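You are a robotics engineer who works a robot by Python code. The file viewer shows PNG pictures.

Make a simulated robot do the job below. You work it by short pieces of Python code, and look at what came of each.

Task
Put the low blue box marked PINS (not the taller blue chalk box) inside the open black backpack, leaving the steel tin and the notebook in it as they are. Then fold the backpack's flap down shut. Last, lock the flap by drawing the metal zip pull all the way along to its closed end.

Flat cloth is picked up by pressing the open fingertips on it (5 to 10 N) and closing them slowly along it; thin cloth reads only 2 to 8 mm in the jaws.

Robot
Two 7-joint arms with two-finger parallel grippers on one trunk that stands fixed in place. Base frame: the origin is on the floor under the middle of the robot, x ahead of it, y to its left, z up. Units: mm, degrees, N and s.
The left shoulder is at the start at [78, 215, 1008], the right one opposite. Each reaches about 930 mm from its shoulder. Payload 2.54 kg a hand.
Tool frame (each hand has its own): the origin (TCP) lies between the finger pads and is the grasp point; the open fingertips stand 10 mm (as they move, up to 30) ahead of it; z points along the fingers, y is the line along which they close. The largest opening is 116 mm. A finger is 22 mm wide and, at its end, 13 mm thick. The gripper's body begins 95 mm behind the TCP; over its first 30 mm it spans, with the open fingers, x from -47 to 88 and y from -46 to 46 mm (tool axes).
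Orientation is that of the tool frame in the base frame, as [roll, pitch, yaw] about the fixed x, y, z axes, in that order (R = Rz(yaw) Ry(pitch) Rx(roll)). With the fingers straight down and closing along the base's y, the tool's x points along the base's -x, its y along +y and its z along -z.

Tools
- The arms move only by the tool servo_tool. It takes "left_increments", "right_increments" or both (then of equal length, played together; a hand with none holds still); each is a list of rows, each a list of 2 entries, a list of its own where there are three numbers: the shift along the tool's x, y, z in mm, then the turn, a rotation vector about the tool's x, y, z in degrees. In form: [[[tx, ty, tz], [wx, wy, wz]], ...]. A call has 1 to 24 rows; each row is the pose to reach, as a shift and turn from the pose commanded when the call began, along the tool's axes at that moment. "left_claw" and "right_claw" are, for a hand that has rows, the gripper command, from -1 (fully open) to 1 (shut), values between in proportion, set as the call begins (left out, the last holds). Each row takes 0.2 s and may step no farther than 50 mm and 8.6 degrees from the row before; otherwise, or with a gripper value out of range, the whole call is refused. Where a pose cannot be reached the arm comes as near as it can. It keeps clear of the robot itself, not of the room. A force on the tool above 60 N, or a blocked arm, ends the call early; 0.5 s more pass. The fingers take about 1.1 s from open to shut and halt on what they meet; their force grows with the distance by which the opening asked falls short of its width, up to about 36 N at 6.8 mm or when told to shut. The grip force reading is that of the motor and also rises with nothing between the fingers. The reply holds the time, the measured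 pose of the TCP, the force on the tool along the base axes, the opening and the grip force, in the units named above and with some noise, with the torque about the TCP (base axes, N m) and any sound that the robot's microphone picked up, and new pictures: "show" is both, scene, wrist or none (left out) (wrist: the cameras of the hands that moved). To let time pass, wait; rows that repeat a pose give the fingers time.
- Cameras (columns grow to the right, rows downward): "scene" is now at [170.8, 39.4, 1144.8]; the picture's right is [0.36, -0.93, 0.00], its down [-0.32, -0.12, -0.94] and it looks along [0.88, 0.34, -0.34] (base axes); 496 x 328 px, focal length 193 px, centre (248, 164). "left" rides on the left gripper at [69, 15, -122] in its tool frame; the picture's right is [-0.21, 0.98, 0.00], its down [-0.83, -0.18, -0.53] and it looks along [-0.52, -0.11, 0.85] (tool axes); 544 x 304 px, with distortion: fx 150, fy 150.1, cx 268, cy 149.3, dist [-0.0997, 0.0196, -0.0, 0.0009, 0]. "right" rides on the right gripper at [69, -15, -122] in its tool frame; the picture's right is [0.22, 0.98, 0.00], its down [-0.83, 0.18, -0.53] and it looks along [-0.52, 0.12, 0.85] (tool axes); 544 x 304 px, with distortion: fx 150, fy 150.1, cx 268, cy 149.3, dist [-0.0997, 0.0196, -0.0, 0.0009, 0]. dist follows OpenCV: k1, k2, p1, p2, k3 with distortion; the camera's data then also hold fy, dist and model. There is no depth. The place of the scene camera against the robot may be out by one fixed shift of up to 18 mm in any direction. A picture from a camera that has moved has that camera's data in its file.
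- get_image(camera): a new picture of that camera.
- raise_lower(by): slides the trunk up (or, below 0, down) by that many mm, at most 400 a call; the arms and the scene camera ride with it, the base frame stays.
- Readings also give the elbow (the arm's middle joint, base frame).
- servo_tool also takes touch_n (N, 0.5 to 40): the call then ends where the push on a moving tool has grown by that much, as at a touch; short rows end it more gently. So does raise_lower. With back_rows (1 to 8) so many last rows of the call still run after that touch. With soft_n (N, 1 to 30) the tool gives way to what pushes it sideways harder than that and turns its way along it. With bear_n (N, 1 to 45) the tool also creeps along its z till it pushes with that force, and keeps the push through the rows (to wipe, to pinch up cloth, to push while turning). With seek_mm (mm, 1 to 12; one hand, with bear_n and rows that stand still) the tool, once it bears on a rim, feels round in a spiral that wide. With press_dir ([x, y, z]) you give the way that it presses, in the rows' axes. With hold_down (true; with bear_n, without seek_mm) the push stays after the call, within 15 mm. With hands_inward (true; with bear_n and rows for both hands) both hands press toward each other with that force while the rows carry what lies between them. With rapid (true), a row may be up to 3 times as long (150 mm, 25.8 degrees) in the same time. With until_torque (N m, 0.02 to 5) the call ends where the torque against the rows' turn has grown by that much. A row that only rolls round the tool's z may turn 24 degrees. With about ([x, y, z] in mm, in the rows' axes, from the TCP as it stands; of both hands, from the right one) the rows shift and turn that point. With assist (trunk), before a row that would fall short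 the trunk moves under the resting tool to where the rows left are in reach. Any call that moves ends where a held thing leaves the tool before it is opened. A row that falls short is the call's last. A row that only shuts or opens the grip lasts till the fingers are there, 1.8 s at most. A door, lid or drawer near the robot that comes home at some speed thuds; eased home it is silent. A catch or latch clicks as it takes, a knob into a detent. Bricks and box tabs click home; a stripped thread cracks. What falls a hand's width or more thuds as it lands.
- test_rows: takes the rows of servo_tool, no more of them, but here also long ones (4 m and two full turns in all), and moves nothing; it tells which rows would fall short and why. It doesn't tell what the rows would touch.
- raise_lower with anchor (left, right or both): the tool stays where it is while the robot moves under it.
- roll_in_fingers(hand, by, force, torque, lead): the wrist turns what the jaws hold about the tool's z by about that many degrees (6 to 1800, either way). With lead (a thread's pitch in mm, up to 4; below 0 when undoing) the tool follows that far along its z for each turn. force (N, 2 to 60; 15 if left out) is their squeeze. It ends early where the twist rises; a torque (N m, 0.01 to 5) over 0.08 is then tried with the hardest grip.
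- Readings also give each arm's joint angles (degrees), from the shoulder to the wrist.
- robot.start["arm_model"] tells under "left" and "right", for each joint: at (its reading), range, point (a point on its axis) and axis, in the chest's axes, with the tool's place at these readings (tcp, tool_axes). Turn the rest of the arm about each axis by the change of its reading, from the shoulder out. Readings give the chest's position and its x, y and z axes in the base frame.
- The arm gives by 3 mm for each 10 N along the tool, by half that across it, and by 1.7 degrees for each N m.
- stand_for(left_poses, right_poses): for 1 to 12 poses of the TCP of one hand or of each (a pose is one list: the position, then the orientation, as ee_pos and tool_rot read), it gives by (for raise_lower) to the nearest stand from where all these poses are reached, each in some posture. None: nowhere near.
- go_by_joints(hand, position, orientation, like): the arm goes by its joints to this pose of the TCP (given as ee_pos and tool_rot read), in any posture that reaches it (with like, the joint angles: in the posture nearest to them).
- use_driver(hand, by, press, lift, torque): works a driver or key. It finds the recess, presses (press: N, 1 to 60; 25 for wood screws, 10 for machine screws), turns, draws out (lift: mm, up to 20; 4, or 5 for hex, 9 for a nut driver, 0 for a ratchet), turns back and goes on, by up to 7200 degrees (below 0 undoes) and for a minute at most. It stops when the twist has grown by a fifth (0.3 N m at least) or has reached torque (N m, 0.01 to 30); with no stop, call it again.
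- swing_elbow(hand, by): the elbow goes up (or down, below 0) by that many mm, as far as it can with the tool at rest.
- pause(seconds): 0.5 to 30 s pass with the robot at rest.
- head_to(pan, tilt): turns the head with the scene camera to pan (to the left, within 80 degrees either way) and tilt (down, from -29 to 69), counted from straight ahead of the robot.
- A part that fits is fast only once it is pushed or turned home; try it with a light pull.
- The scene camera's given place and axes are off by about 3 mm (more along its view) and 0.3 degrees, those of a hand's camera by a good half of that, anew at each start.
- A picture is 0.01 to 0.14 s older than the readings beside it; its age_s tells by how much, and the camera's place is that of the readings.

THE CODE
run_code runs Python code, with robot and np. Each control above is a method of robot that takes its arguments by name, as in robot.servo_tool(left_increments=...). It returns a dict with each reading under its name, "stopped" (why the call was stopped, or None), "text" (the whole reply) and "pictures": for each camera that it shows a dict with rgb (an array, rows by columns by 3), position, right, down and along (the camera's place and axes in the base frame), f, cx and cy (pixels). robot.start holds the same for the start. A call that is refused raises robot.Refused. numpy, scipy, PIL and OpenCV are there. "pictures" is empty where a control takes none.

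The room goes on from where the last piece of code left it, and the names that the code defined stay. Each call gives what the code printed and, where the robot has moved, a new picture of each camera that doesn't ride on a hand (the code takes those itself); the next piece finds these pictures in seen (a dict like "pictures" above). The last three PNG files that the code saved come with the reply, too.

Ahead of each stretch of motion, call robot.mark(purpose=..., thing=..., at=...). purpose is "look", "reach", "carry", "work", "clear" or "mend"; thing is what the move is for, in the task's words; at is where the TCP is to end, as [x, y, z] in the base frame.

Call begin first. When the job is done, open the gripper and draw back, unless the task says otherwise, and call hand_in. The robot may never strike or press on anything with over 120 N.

Request:
begin()

```text
The code runs in /workdir/runs/start0.
t: 0.0
left_ee_pos: [378.7, 528.4, 1249.1]
left_tool_rot: [179.8, 0.0, -179.9]
left_force: [0.0, 0.6, 0.4]
left_ft_torque: [0.03, 0.0, 0.01]
left_grip_width: 116.1
left_grip_force: 0.1
left_joint angles: [156.7, 6.7, 109.8, 48.6, 21.8, 115.2, 120.6]
left_elbow: [221.1, 273.5, 1324.5]
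right_ee_pos: [329.7, 57.8, 1249.2]
right_tool_rot: [180.0, 0.0, 179.9]
right_force: [-0.7, -0.5, -0.4]
right_ft_torque: [-0.02, 0.01, 0.01]
right_grip_width: 116.0
right_grip_force: 0.1
right_joint angles: [154.3, 5.0, -93.5, 65.0, -28.8, 115.2, -107.0]
right_elbow: [232.9, -224.4, 1324.0]
trunk travel left (down, up): [-245.0, 45.0]
chest position: [48.0, -0.5, 1009.0]
chest axes: [[1.0, 0.0002, 0.0], [-0.0002, 1.0, 0.0], [0.0, 0.0, 1.0]]
head pan, tilt: [20.9, 19.8]
at 0 s; pictures: scene
```

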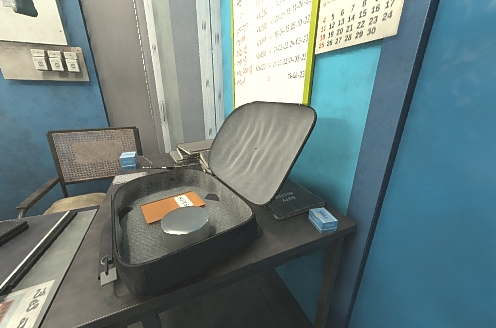

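```python
from PIL import Image
import cv2, json
print(robot.start.keys())
print(robot.start['arm_model'])
def save(p,name,s=3):
    im=Image.fromarray(np.asarray(p['rgb']).astype(np.uint8)); im=im.resize((im.width*s,im.height*s),Image.LANCZOS); im.save(name)
P={}
for c in ['scene','left','right']:
    r=robot.get_image(camera=c)
    P[c]=r['pictures'][c]
    print({k:v for k,v in P[c].items() if k!='rgb'})
    save(P[c],c+'0.png')
```

```text
dict_keys(['stopped', 'text', 't', 'left_ee_pos', 'left_tool_rot', 'left_force', 'left_ft_torque', 'left_grip_width', 'left_grip_force', 'left_joint angles', 'left_elbow', 'right_ee_pos', 'right_tool_rot', 'right_force', 'right_ft_torque', 'right_grip_width', 'right_grip_force', 'right_joint angles', 'right_elbow', 'trunk travel left (down, up)', 'chest position', 'chest axes', 'head pan, tilt', 'pictures', 'arm_model'])
{'left': {'at': [156.7, 6.71, 109.81, 48.63, 21.78, 115.16, 120.59], 'range': [[-66.0, 170.0], [-23.0, 147.0], [-147.0, 147.0], [2.0, 144.0], [-164.0, 164.0], [-115.0, 115.0], [-172.0, 172.0]], 'point': [[30.0, 150.6, 0.0], [30.0, 215.0, 0.0], [71.2, 227.3, 95.8], [172.8, 274.6, 314.6], [225.3, 348.7, 377.8], [331.8, 528.7, 476.4], [331.8, 528.7, 421.4]], 'axis': [[0.0, -1.0, 0.0], [-0.9185, 0.0, 0.3955], [-0.3928, -0.1169, -0.9122], [-0.8798, 0.3366, 0.3357], [-0.4605, -0.7784, -0.4265], [-0.8607, 0.5091, 0.0001], [-0.0007, -0.0014, 1.0]], 'slides': [False, False, False, False, False, False, False], 'tcp': [331.9, 529.0, 241.4], 'tool_axes': [[-1.0, 0.0003, -0.0007], [0.0003, 1.0, 0.0014], [0.0007, 0.0014, -1.0]]}, 'right': {'at': [154.34, 5.02, -93.51, 64.98, -28.83, 115.16, -107.04], 'range': [[-66.0, 170.0], [-23.0, 147.0], [-147.0, 147.0], [2.0, 144.0], [-164.0, 164.0], [-115.0, 115.0], [-172.0, 172.0]], 'point':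 [[30.0, -150.6, 0.0], [30.0, -215.0, 0.0], [75.3, -224.2, 94.3], [182.9, -225.7, 315.3], [218.9, -141.7, 377.6], [280.6, 58.0, 476.3], [280.5, 58.2, 421.3]], 'axis': [[0.0, -1.0, 0.0], [0.9013, 0.0, -0.4331], [0.4315, -0.0875, 0.8979], [-0.8973, 0.0609, 0.4371], [0.2667, 0.864, 0.427], [-0.9557, 0.2944, 0.0012], [-0.0005, 0.0023, -1.0]], 'slides': [False, False, False, False, False, False, False], 'tcp': [280.4, 58.6, 241.3], 'tool_axes': [[-1.0, 0.0013, 0.0005], [0.0013, 1.0, 0.0023], [-0.0005, 0.0023, -1.0]]}}
{'position': array([ 170.8,   39.4, 1144.8]), 'right': array([ 0.3573, -0.934 ,  0.    ]), 'down': array([-0.317 , -0.1213, -0.9406]), 'along': array([ 0.8785,  0.3361, -0.3395]), 'f': 193.4, 'cx': 248.0, 'cy': 164.0, 'age_s': 0.118}
{'position': array([ 312.4,  543.4, 1371.2]), 'right': array([0.2142, 0.9768, 0.0018]), 'down': array([ 0.8256, -0.182 ,  0.5341]), 'along': array([ 0.522 , -0.1129, -0.8455]), 'f': 150.0, 'cx': 268.0, 'cy': 149.3, 'fy': 150.1, 'dist': array([-0.0997,  0.0196, -0.    ,  0.0009,  0.    ]), 'model': 'radial', 'age_s': 0.113}
{'position': array([ 257.9,   42.1, 1370.3]), 'right': array([-0.2145,  0.9767,  0.0011]), 'down': array([0.8257, 0.1807, 0.5344]), 'along': array([ 0.5218,  0.1155, -0.8453]), 'f': 150.0, 'cx': 268.0, 'cy': 149.3, 'fy': 150.1, 'dist': array([-0.0997,  0.0196, -0.    ,  0.0009,  0.    ]), 'model': 'radial', 'age_s': 0.111}
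at 0 s; pictures: scene0.png, left0.png, right0.png
```

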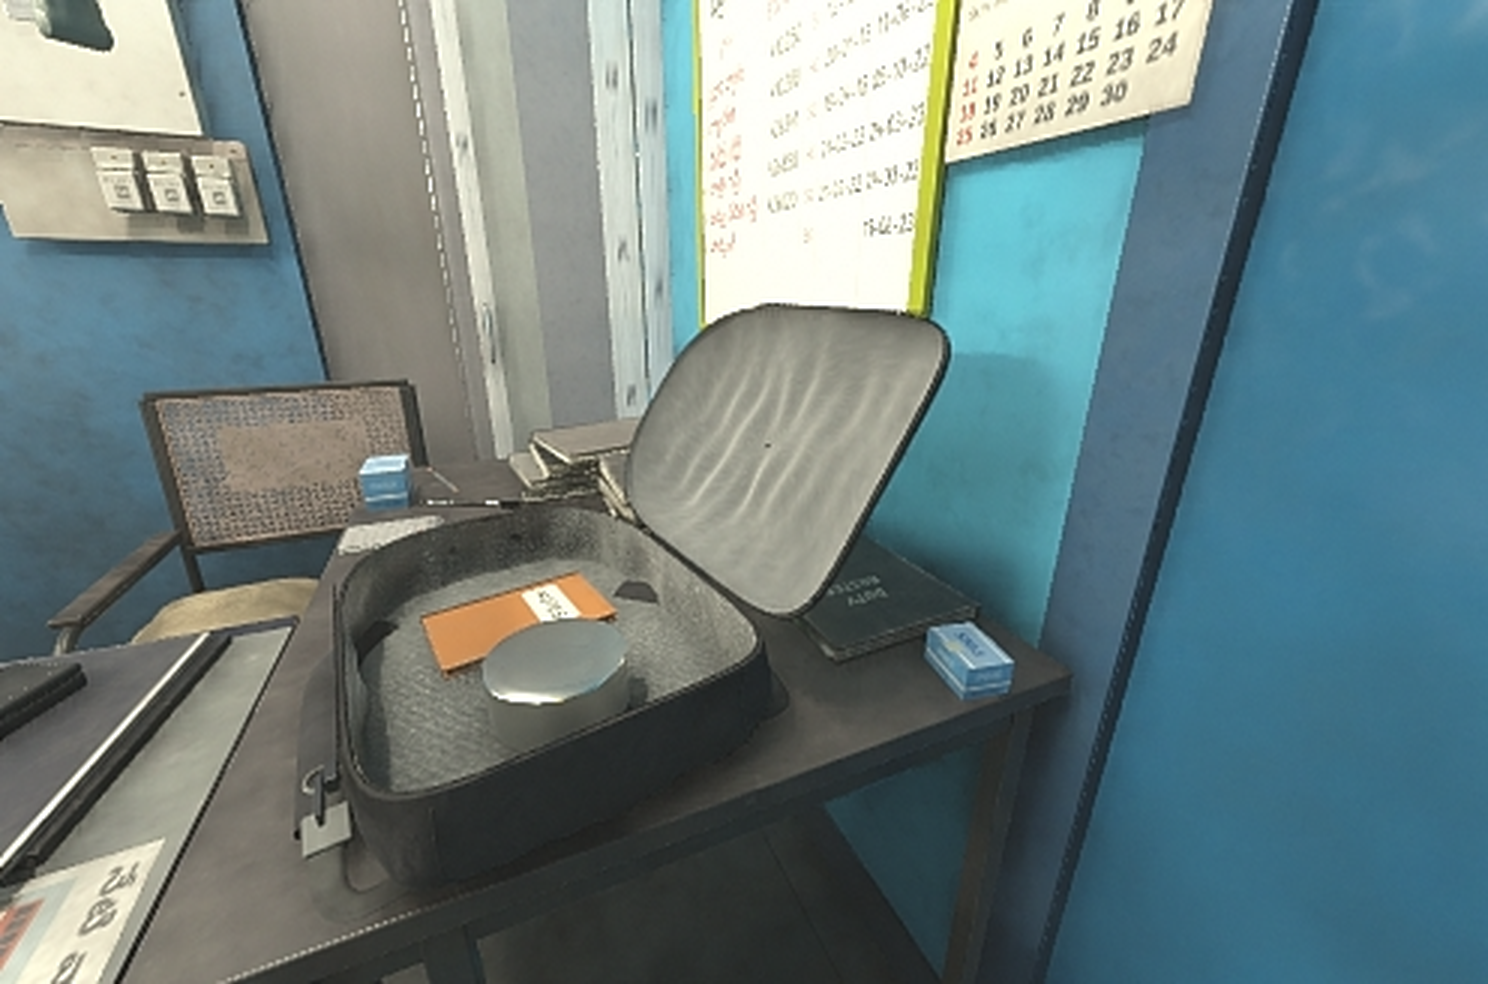

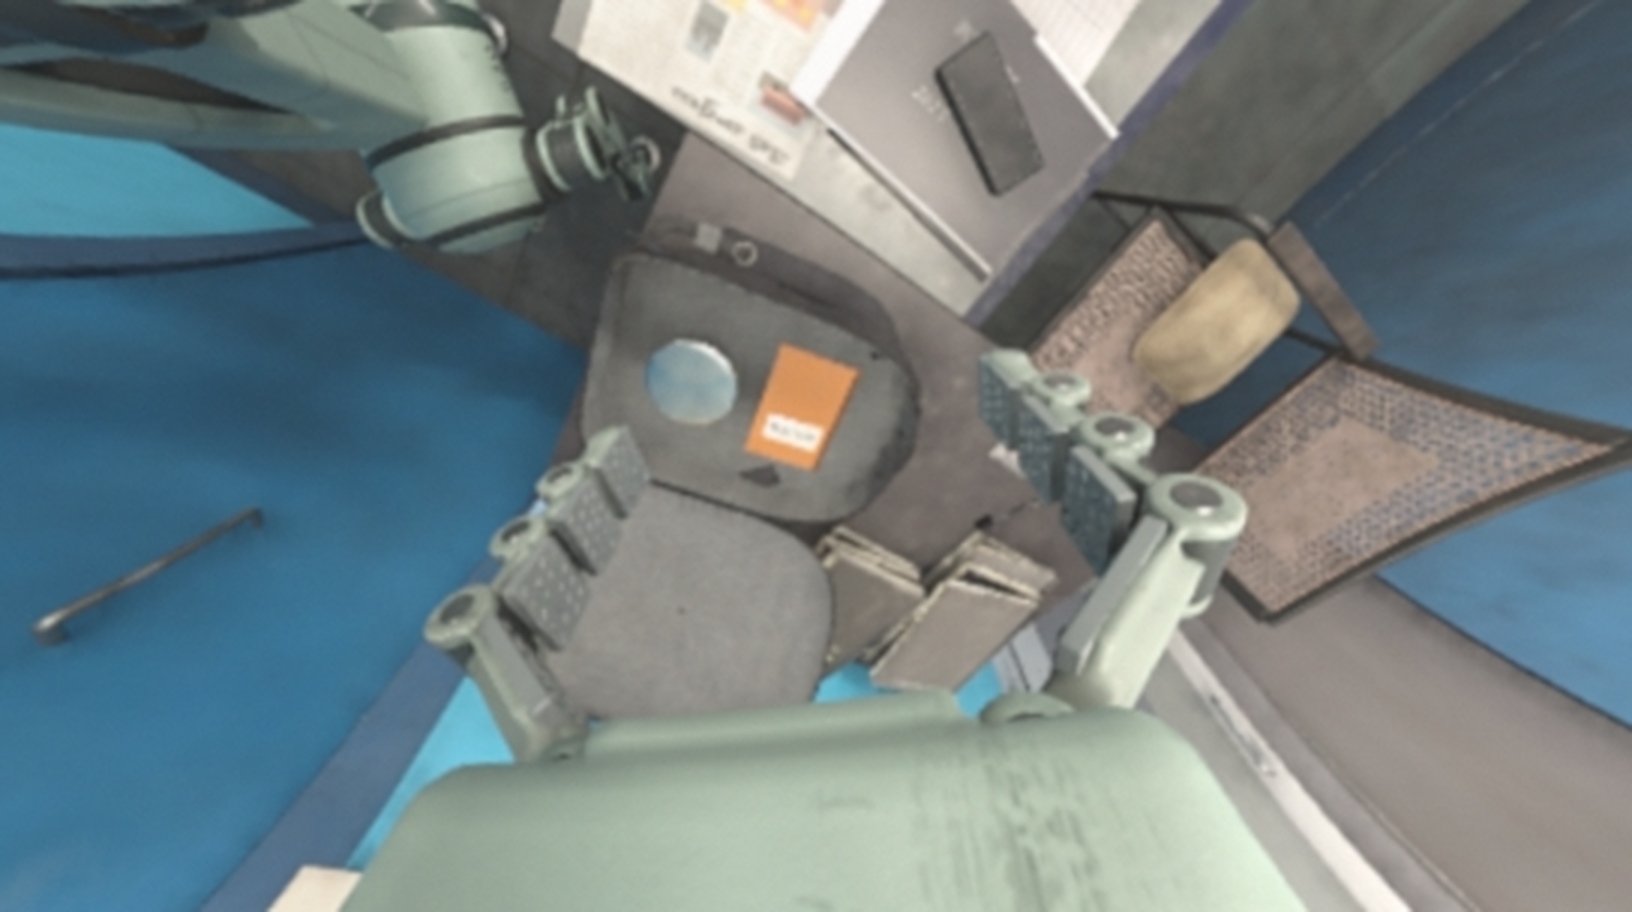

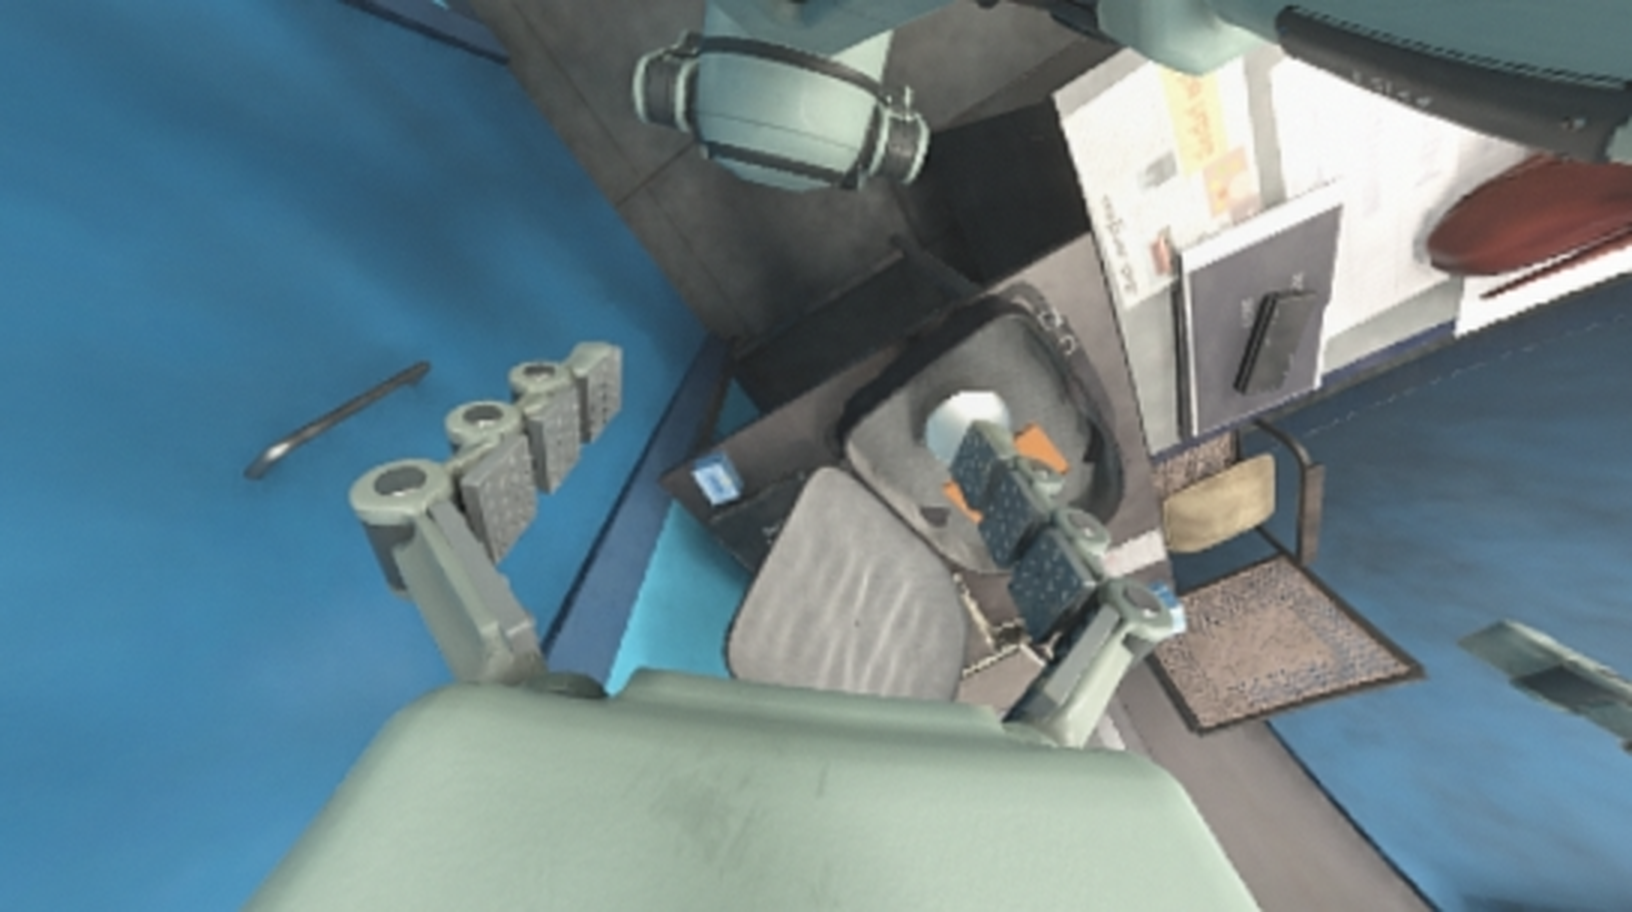

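```python
from scipy.spatial.transform import Rotation as Rot
def ray(p,u,v):
    if 'dist' in p:
        K=np.array([[p['f'],0,p['cx']],[0,p['fy'],p['cy']],[0,0,1.]])
        xy=cv2.undistortPointsIter(np.array([[[u,v]]],float),K,np.array(p['dist'],float),None,None,(3,100,1e-9))[0,0]
    else: xy=[(u-p['cx'])/p['f'],(v-p['cy'])/p['f']]
    d=np.array(p['right'])*xy[0]+np.array(p['down'])*xy[1]+np.array(p['along'])
    return np.array(p['position'],float),d/np.linalg.norm(d)
def proj(p,X):
    X=np.atleast_2d(np.array(X,float))-p['position']
    c=np.stack([X@p['right'],X@p['down'],X@p['along']],1)
    x,y=c[:,0]/c[:,2],c[:,1]/c[:,2]
    if 'dist' in p:
        k1,k2,p1,p2,k3=p['dist']; r2=x*x+y*y; g=1+k1*r2+k2*r2**2+k3*r2**3
        x,y=x*g+2*p1*x*y+p2*(r2+2*x*x), y*g+p1*(r2+2*y*y)+2*p2*x*y
    return np.stack([x*p['f']+p['cx'],y*p.get('fy',p['f'])+p['cy']],1)
def tri(obs):
    A=np.zeros((3,3));b=np.zeros(3)
    for p,u,v in obs:
        o,d=ray(p,u,v);M=np.eye(3)-np.outer(d,d);A+=M;b+=M@o
    X=np.linalg.solve(A,b)
    return X.round(1),[ (proj(p,X)[0]-[u,v]).round(1).tolist() for p,u,v in obs]
def onz(p,u,v,z):
    o,d=ray(p,u,v);return (o+d*(z-o[2])/d[2]).round(1)
from PIL import ImageDraw
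def crop(p,box,name,s=10,gamma=1.0,grid=10,pts=None):
    a=np.asarray(p['rgb']).astype(float)
    a=(255*(a/255)**gamma).astype(np.uint8)
    im=Image.fromarray(a).crop(box); im=im.resize((im.width*s,im.height*s),Image.BICUBIC)
    d=ImageDraw.Draw(im)
    for u in range((box[0]//grid+1)*grid,box[2],grid):
        x=(u-box[0]+.5)*s; d.line([x,0,x,8],fill='yellow'); d.text((x+2,8),str(u),fill='yellow')
    for v in range((box[1]//grid+1)*grid,box[3],grid):
        y=(v-box[1]+.5)*s; d.line([0,y,8,y],fill='yellow'); d.text((10,y-5),str(v),fill='yellow')
    if pts is not None:
        for u,v in pts:
            x=(u-box[0]+.5)*s;y=(v-box[1]+.5)*s; d.ellipse([x-2,y-2,x+2,y+2],fill='red')
    im.save(name)
def avg(c,n=8):
    ps=[robot.get_image(camera=c)['pictures'][c] for i in range(n)]
    p=dict(ps[-1]); p['rgb']=np.mean([q['rgb'] for q in ps],0); return p
P={c:avg(c) for c in ['scene','left','right']}
crop(P['scene'],(85,235,155,305),'a.png',14,0.7)
crop(P['left'],(195,55,315,135),'b.png',11,0.7)
crop(P['right'],(310,80,390,160),'c.png',11,0.7)
```

```text
at 0 s; pictures: a.png, b.png, c.png
```

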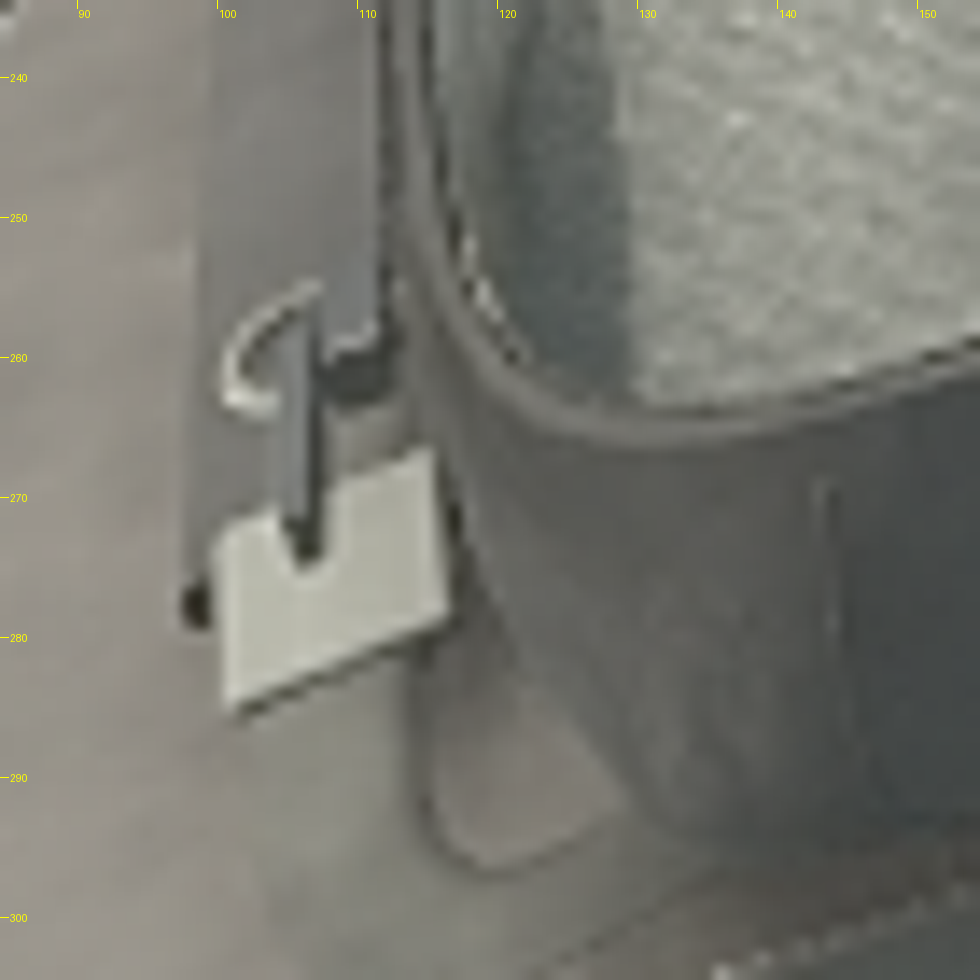

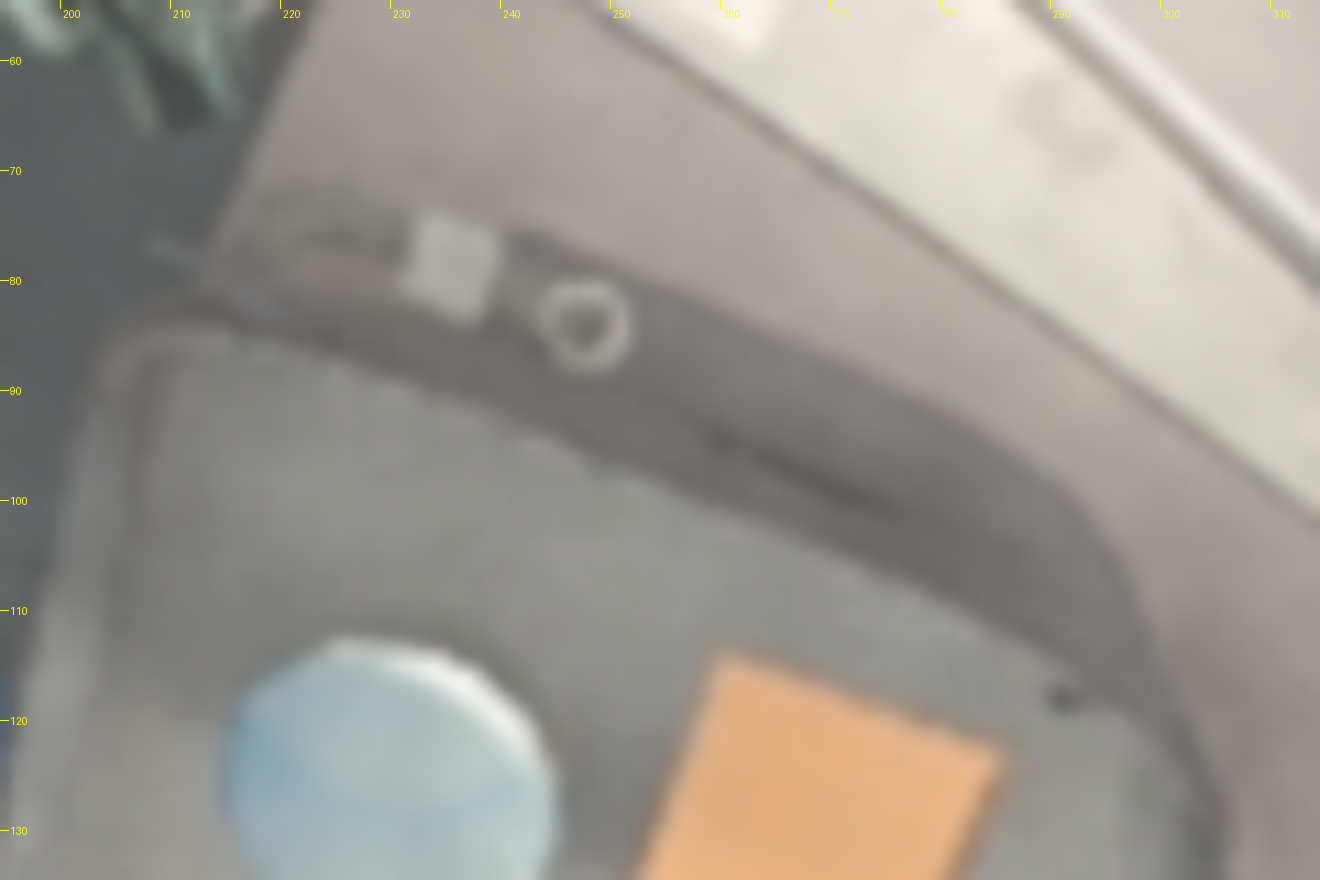

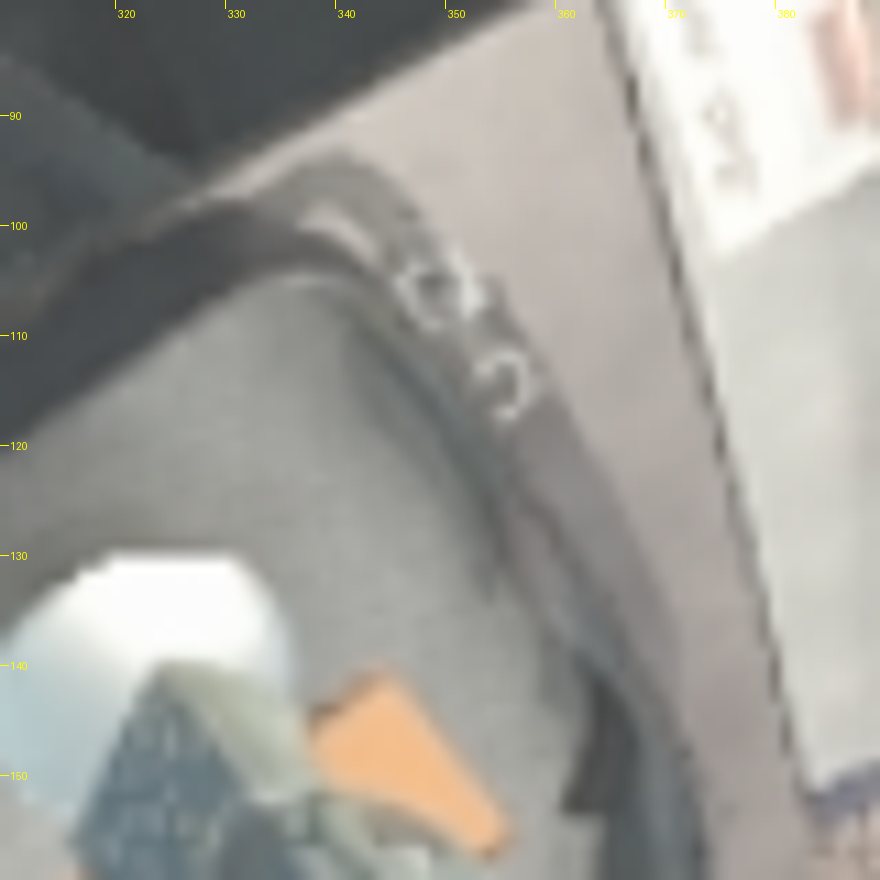

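```python
S,L,R=P['scene'],P['left'],P['right']
print('plate',tri([(S,108,276),(L,235.5,79),(R,349.5,106)]),tri([(L,235.5,79),(R,349.5,106)]))
print('ring',tri([(S,106,259),(L,247.5,84),(R,355.5,114)]),tri([(L,247.5,84),(R,355.5,114)]))
crop(S,(90,90,370,310),'a.png',5,0.7,20)
crop(L,(165,55,365,245),'b.png',6,0.8,10)
crop(R,(205,80,405,245),'c.png',6,0.8,10)
```

```text
plate (array([349.5, 411.7, 783.2]), [[4.4, 1.8], [-0.9, -1.0], [2.4, 1.1]]) (array([352.5, 410.2, 765.6]), [[-0.1, -0.6], [-0.3, 0.5]])
ring (array([374.2, 450.6, 790. ]), [[4.3, 2.0], [-1.0, -1.3], [2.5, 1.5]]) (array([378.4, 450.2, 770. ]), [[-0.2, -1.0], [-0.4, 0.8]])
at 0 s; pictures: a.png, b.png, c.png
```

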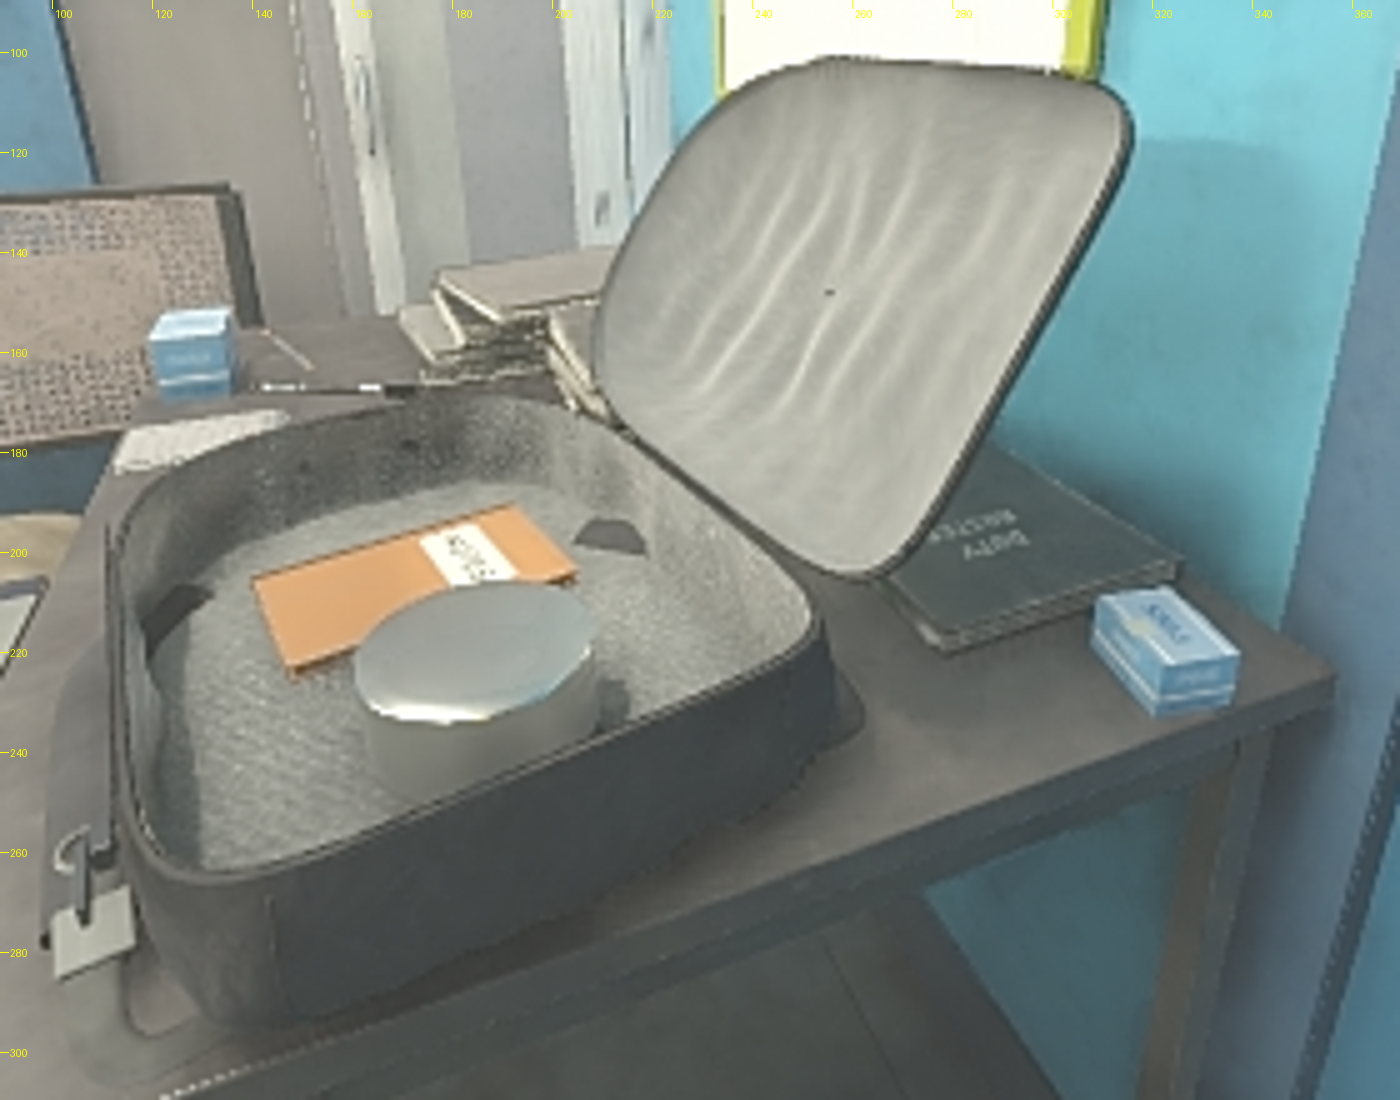

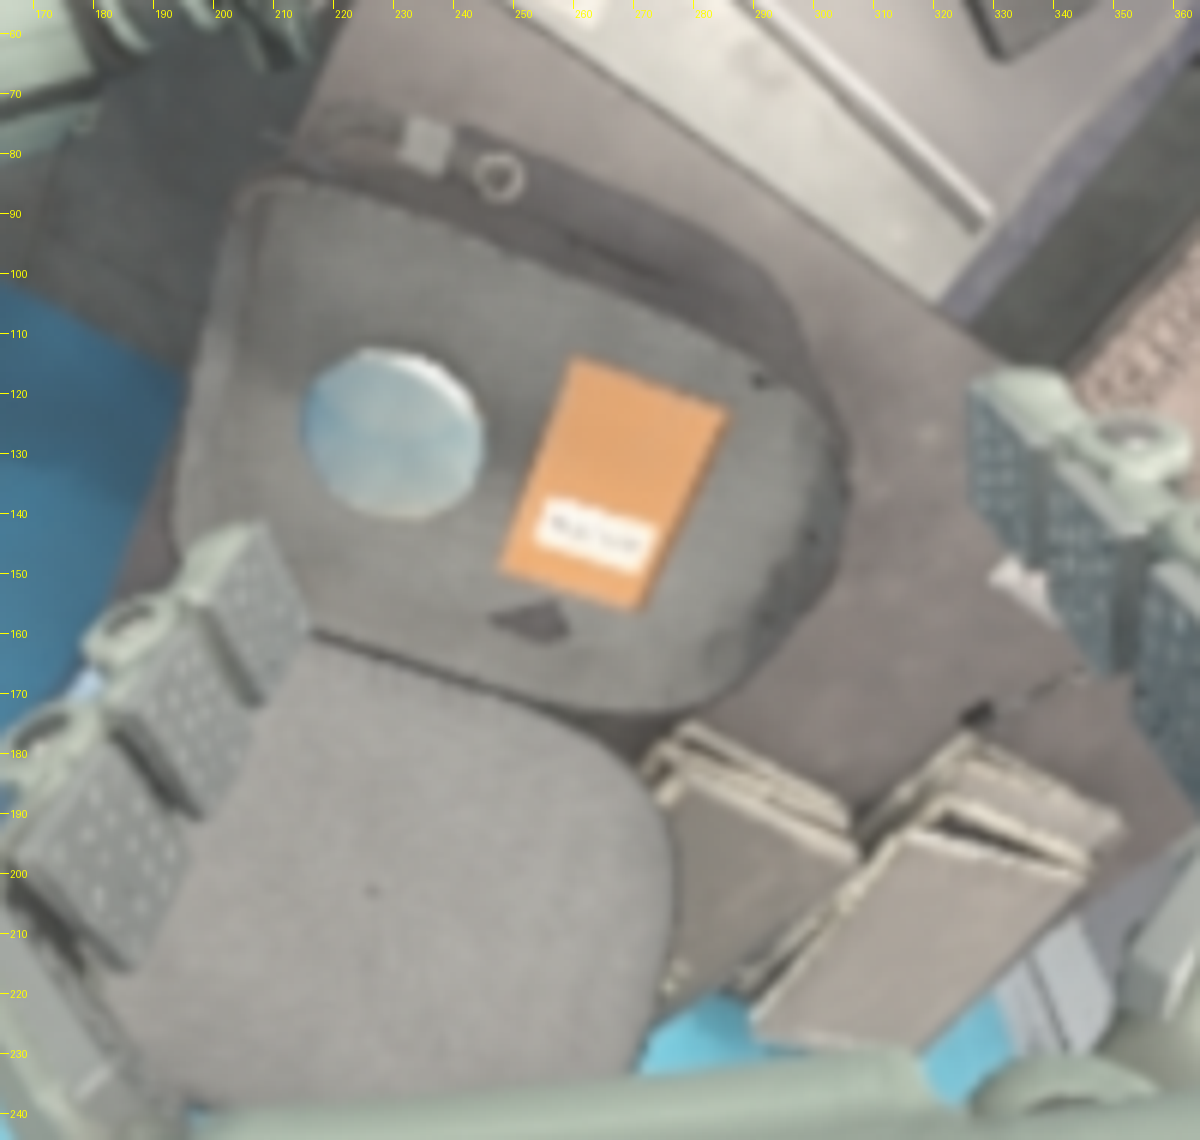

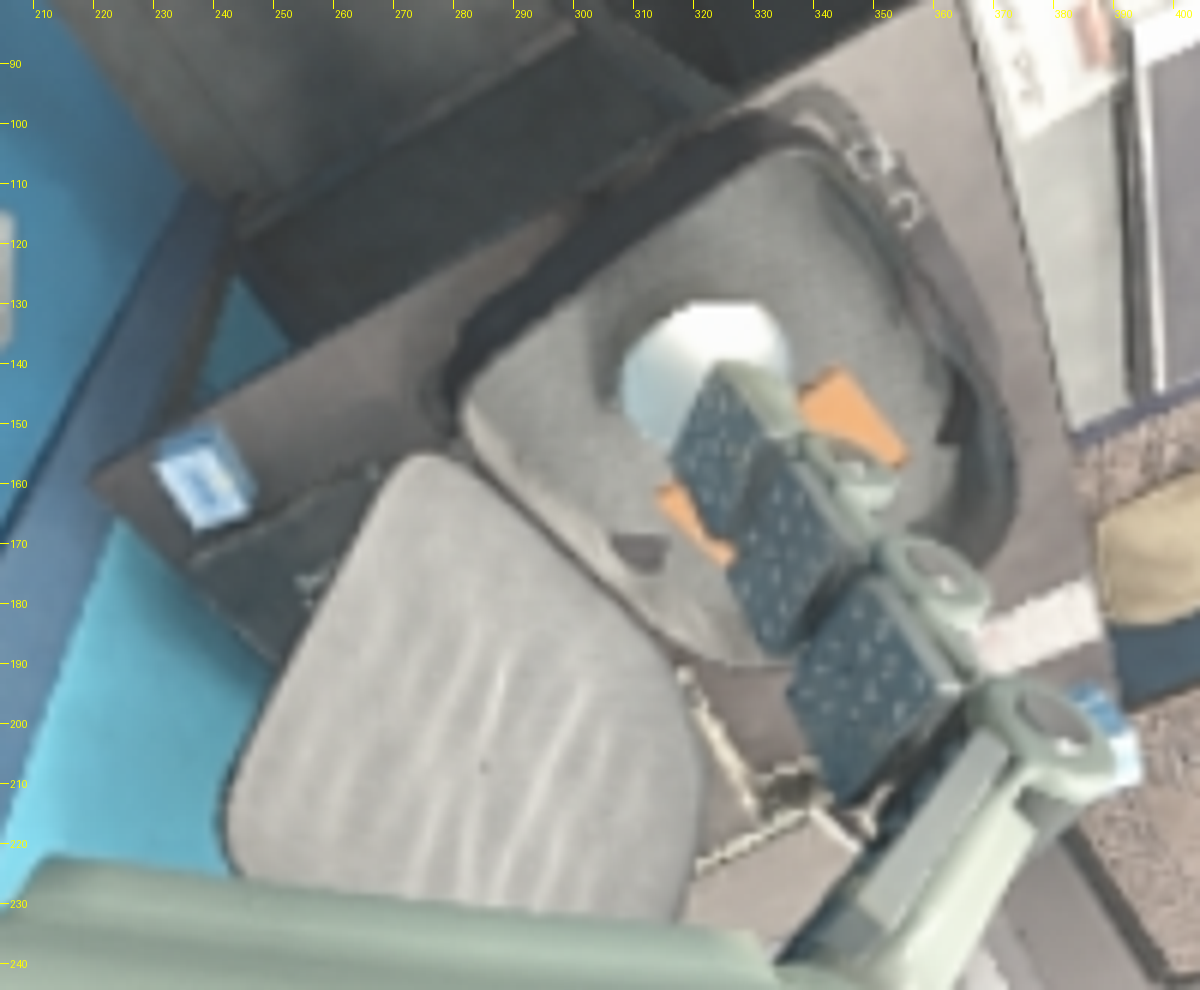

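```python
from scipy.optimize import least_squares
C={'dot':[(S,255.5,148),(L,226.5,202.8),(R,285.3,207.2)],
'plate':[(S,108,276),(L,235.5,79),(R,349.5,106)],
'ring':[(S,106,259),(L,247.5,84),(R,355.5,114)],
'n1':[(S,148,223),(L,260,113.7),(R,344,140.5)],
'n2':[(S,140,205.5),(L,285.7,122.7),(R,355.7,156)],
'n3':[(S,192.5,190.5),(L,271,156.5)],
'n4':[(S,204.8,204),(L,247.5,149.5),(R,313.5,162)],
'tablecorner':[(S,356.5,224),(R,219.7,160)],
'patch':[(S,211.5,197),(L,253.5,158),(R,311.5,171.5)],
}
def adj(p,x):
    q=dict(p); Rm=Rot.from_rotvec(np.radians(x[3:6])).as_matrix()
    q['position']=p['position']+x[:3]
    for k in ['right','down','along']: q[k]=Rm@p[k]
    return q
def ba(C,cams,sig):
    names=list(C); X0=np.concatenate([tri(C[n])[0] for n in names]); nc=len(cams)
    def f(x):
        cs={id(c):adj(c,x[6*i:6*i+6]) for i,c in enumerate(cams)}
        r=[x[:6*nc]/np.array(sig).ravel()]
        for j,n in enumerate(names):
            X=x[6*nc+3*j:6*nc+3*j+3]
            for p,u,v in C[n]: r.append((proj(cs[id(p)],X)[0]-[u,v])/0.5)
        return np.concatenate(r)
    s=least_squares(f,np.concatenate([np.zeros(6*nc),X0]))
    return s.x[:6*nc].reshape(nc,6),{n:s.x[6*nc+3*j:6*nc+3*j+3].round(1) for j,n in enumerate(names)},s.fun
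np.set_printoptions(suppress=True,precision=2,linewidth=150)
cx,X,fun=ba(C,[S,L,R],[[10]*3+[.3]*3,[1.7]*3+[.2]*3,[1.7]*3+[.2]*3])
print(cx);print(X);print(fun)
S1,L1,R1=[adj(p,x) for p,x in zip([S,L,R],cx)]
crop(S,(295,195,365,245),'a.png',18,0.8,5)
crop(R,(215,140,265,180),'b.png',20,1,5)
crop(S,(110,140,150,180),'c.png',18,1,5)
```

```text
[[  5.36  -7.64 -19.48  -0.27   0.02   0.02]
 [ -0.51  -0.2    0.12   0.     0.09  -0.1 ]
 [  0.36   0.42   0.44   0.11  -0.08   0.03]]
{'dot': array([809.4, 244.9, 944.3]), 'plate': array([352. , 410.5, 766.8]), 'ring': array([377.4, 450.8, 773. ]), 'n1': array([506.9, 465.4, 773.1]), 'n2': array([568.4, 564.6, 774.4]), 'n3': array([722.4, 468.4, 773.8]), 'n4': array([655.9, 368.9, 774.1]), 'tablecorner': array([ 760.8, -103.8,  749.3]), 'patch': array([717.7, 381.7, 766.7])}
[ 0.54 -0.76 -1.95 -0.9   0.08  0.07 -0.3  -0.12  0.07  0.02  0.45 -0.5   0.21  0.25  0.26  0.56 -0.4   0.13 -0.05 -0.32  0.21  0.01 -0.27 -0.4
 -0.13 -0.25  0.15 -0.53 -0.76  0.06  0.23 -0.22  0.01 -1.48 -0.48  0.79 -0.55  1.31 -0.79  1.81  1.07  0.9   0.07  0.24 -0.    1.49  0.87 -1.34
  0.09 -0.09  0.05 -0.16  0.78  0.1  -0.15 -1.27  0.81  1.16 -0.33 -0.03 -0.61 -0.17  0.17 -0.46  0.32 -0.12 -0.18 -0.65]
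at 0 s; pictures: a.png, b.png, c.png
```

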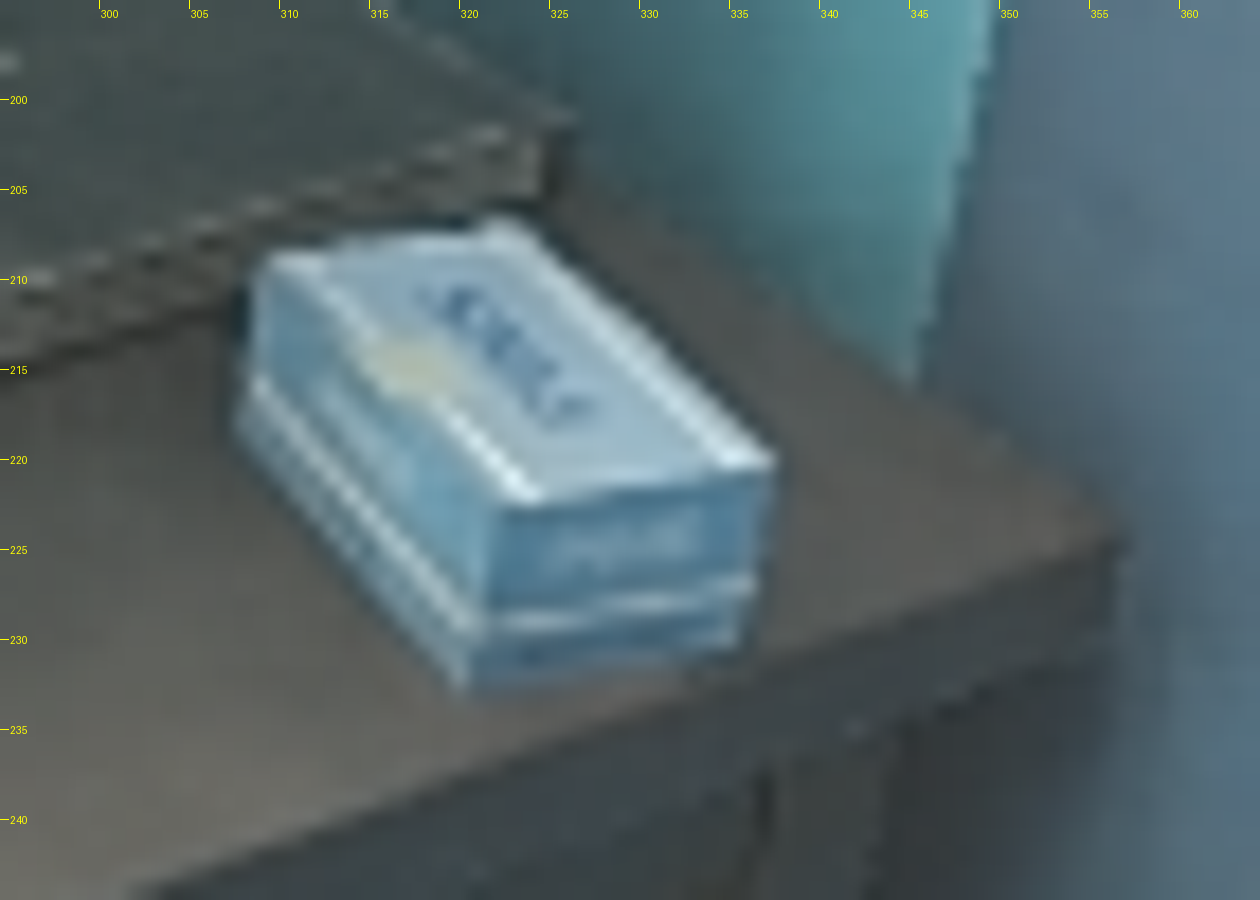

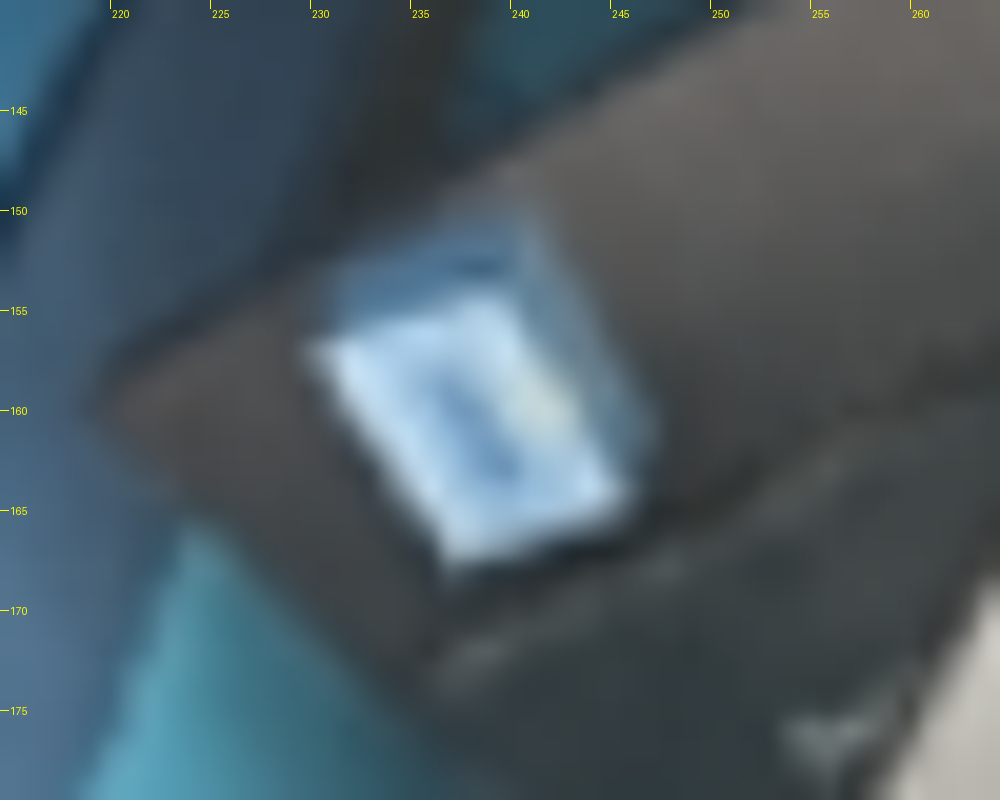

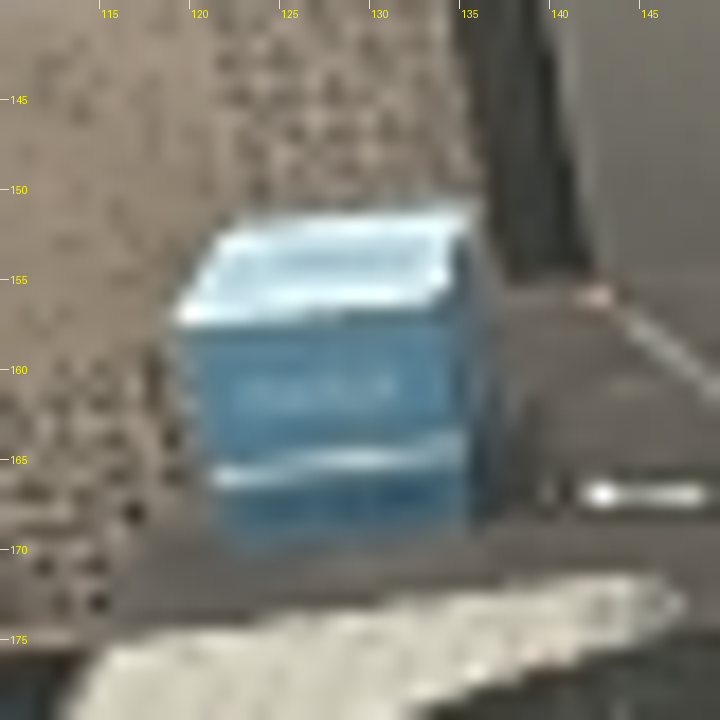

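```python
C.update({'b1':[(S,321.8,222.7),(R,239.5,154)],'b2':[(S,337.5,220.3),(R,229.8,156.8)],'b3':[(S,323,206.7),(R,237,168)],'b4':[(S,308.8,208.8),(R,246.3,164.7)],'b1b':[(S,320.3,233),(R,241,149.8)]})
cx,X,fun=ba(C,[S,L,R],[[10]*3+[.3]*3,[1.7]*3+[.2]*3,[1.7]*3+[.2]*3])
print(cx);[print(k,v) for k,v in X.items()]
S1,L1,R1=[adj(p,x) for p,x in zip([S,L,R],cx)]
print([onz(S1,*uv,750) for uv in [(320.3,233),(335.3,230.3),(307.5,218.5)]])
print('ledger',[onz(S1,*uv,750) for uv in [(325.5,205.5),(278.5,219.7)]])
print('table edge',[onz(S1,*uv,750) for uv in [(356.5,224),(302,244),(122,309),(345,216),(326,204)]])
def ortho(p,z,x0=250,x1=1050,y0=-250,y1=800,s=1.0,g=0.7):
    xs=np.arange(x1,x0,-1/s);ys=np.arange(y1,y0,-1/s)
    XX,YY=np.meshgrid(xs,ys,indexing='ij')
    uv=proj(p,np.stack([XX.ravel(),YY.ravel(),np.full(XX.size,z)],1)).astype(np.float32).reshape(*XX.shape,2)
    a=cv2.remap((255*(np.asarray(p['rgb'])/255.)**g).astype(np.uint8),uv[...,0],uv[...,1],cv2.INTER_CUBIC)
    im=Image.fromarray(a);d=ImageDraw.Draw(im)
    st=100 if s<2 else (50 if s<4 else 10)
    for x in range(int(np.ceil(x0/st)*st),int(x1),st):
        d.text((2,(x1-x)*s-5),str(x),fill='yellow')
        for y in range(int(np.ceil(y0/st)*st),int(y1),st):
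            u,v=(y1-y)*s,(x1-x)*s; d.line([u-2,v,u+2,v],fill='red');d.line([u,v-2,u,v+2],fill='red');d.text((u-8,2),str(y),fill='yellow')
    return im
ortho(S1,850).save('a.png');ortho(L1,850).save('b.png');ortho(R1,850).save('c.png')
```

```text
[[  4.77  -8.65 -18.89  -0.27   0.04   0.02]
 [ -0.58  -0.19   0.22   0.     0.09  -0.11]
 [  0.44   0.44   0.32   0.1   -0.08   0.03]]
dot [809.6 244.5 944.3]
plate [351.9 410.5 766.4]
ring [377.3 450.7 772.7]
n1 [507.  465.4 772.9]
n2 [568.5 564.5 774.2]
n3 [722.8 468.2 773.6]
n4 [656.1 368.7 773.8]
tablecorner [ 760.8 -104.8  749.2]
patch [718.  381.5 766.4]
b1 [674.9  -1.9 785.9]
b2 [699.7 -43.8 788.1]
b3 [762.2  -3.8 786.7]
b4 [729.   38.  789.1]
b1b [672.3  -1.7 752.5]
[array([675.7,  -2.3, 750. ]), array([704.1, -43.1, 750. ]), array([733.7,  38.2, 750. ])]
ledger [array([837.2, -15.4, 750. ]), array([693.7, 123.7, 750. ])]
table edge [array([ 759.6, -105.3,  750. ]), array([612.,  42., 750.]), array([321.5, 334.9, 750. ]), array([792.6, -75.6, 750. ]), array([848.6, -17.1, 750. ])]
at 0 s; pictures: a.png, b.png, c.png
```

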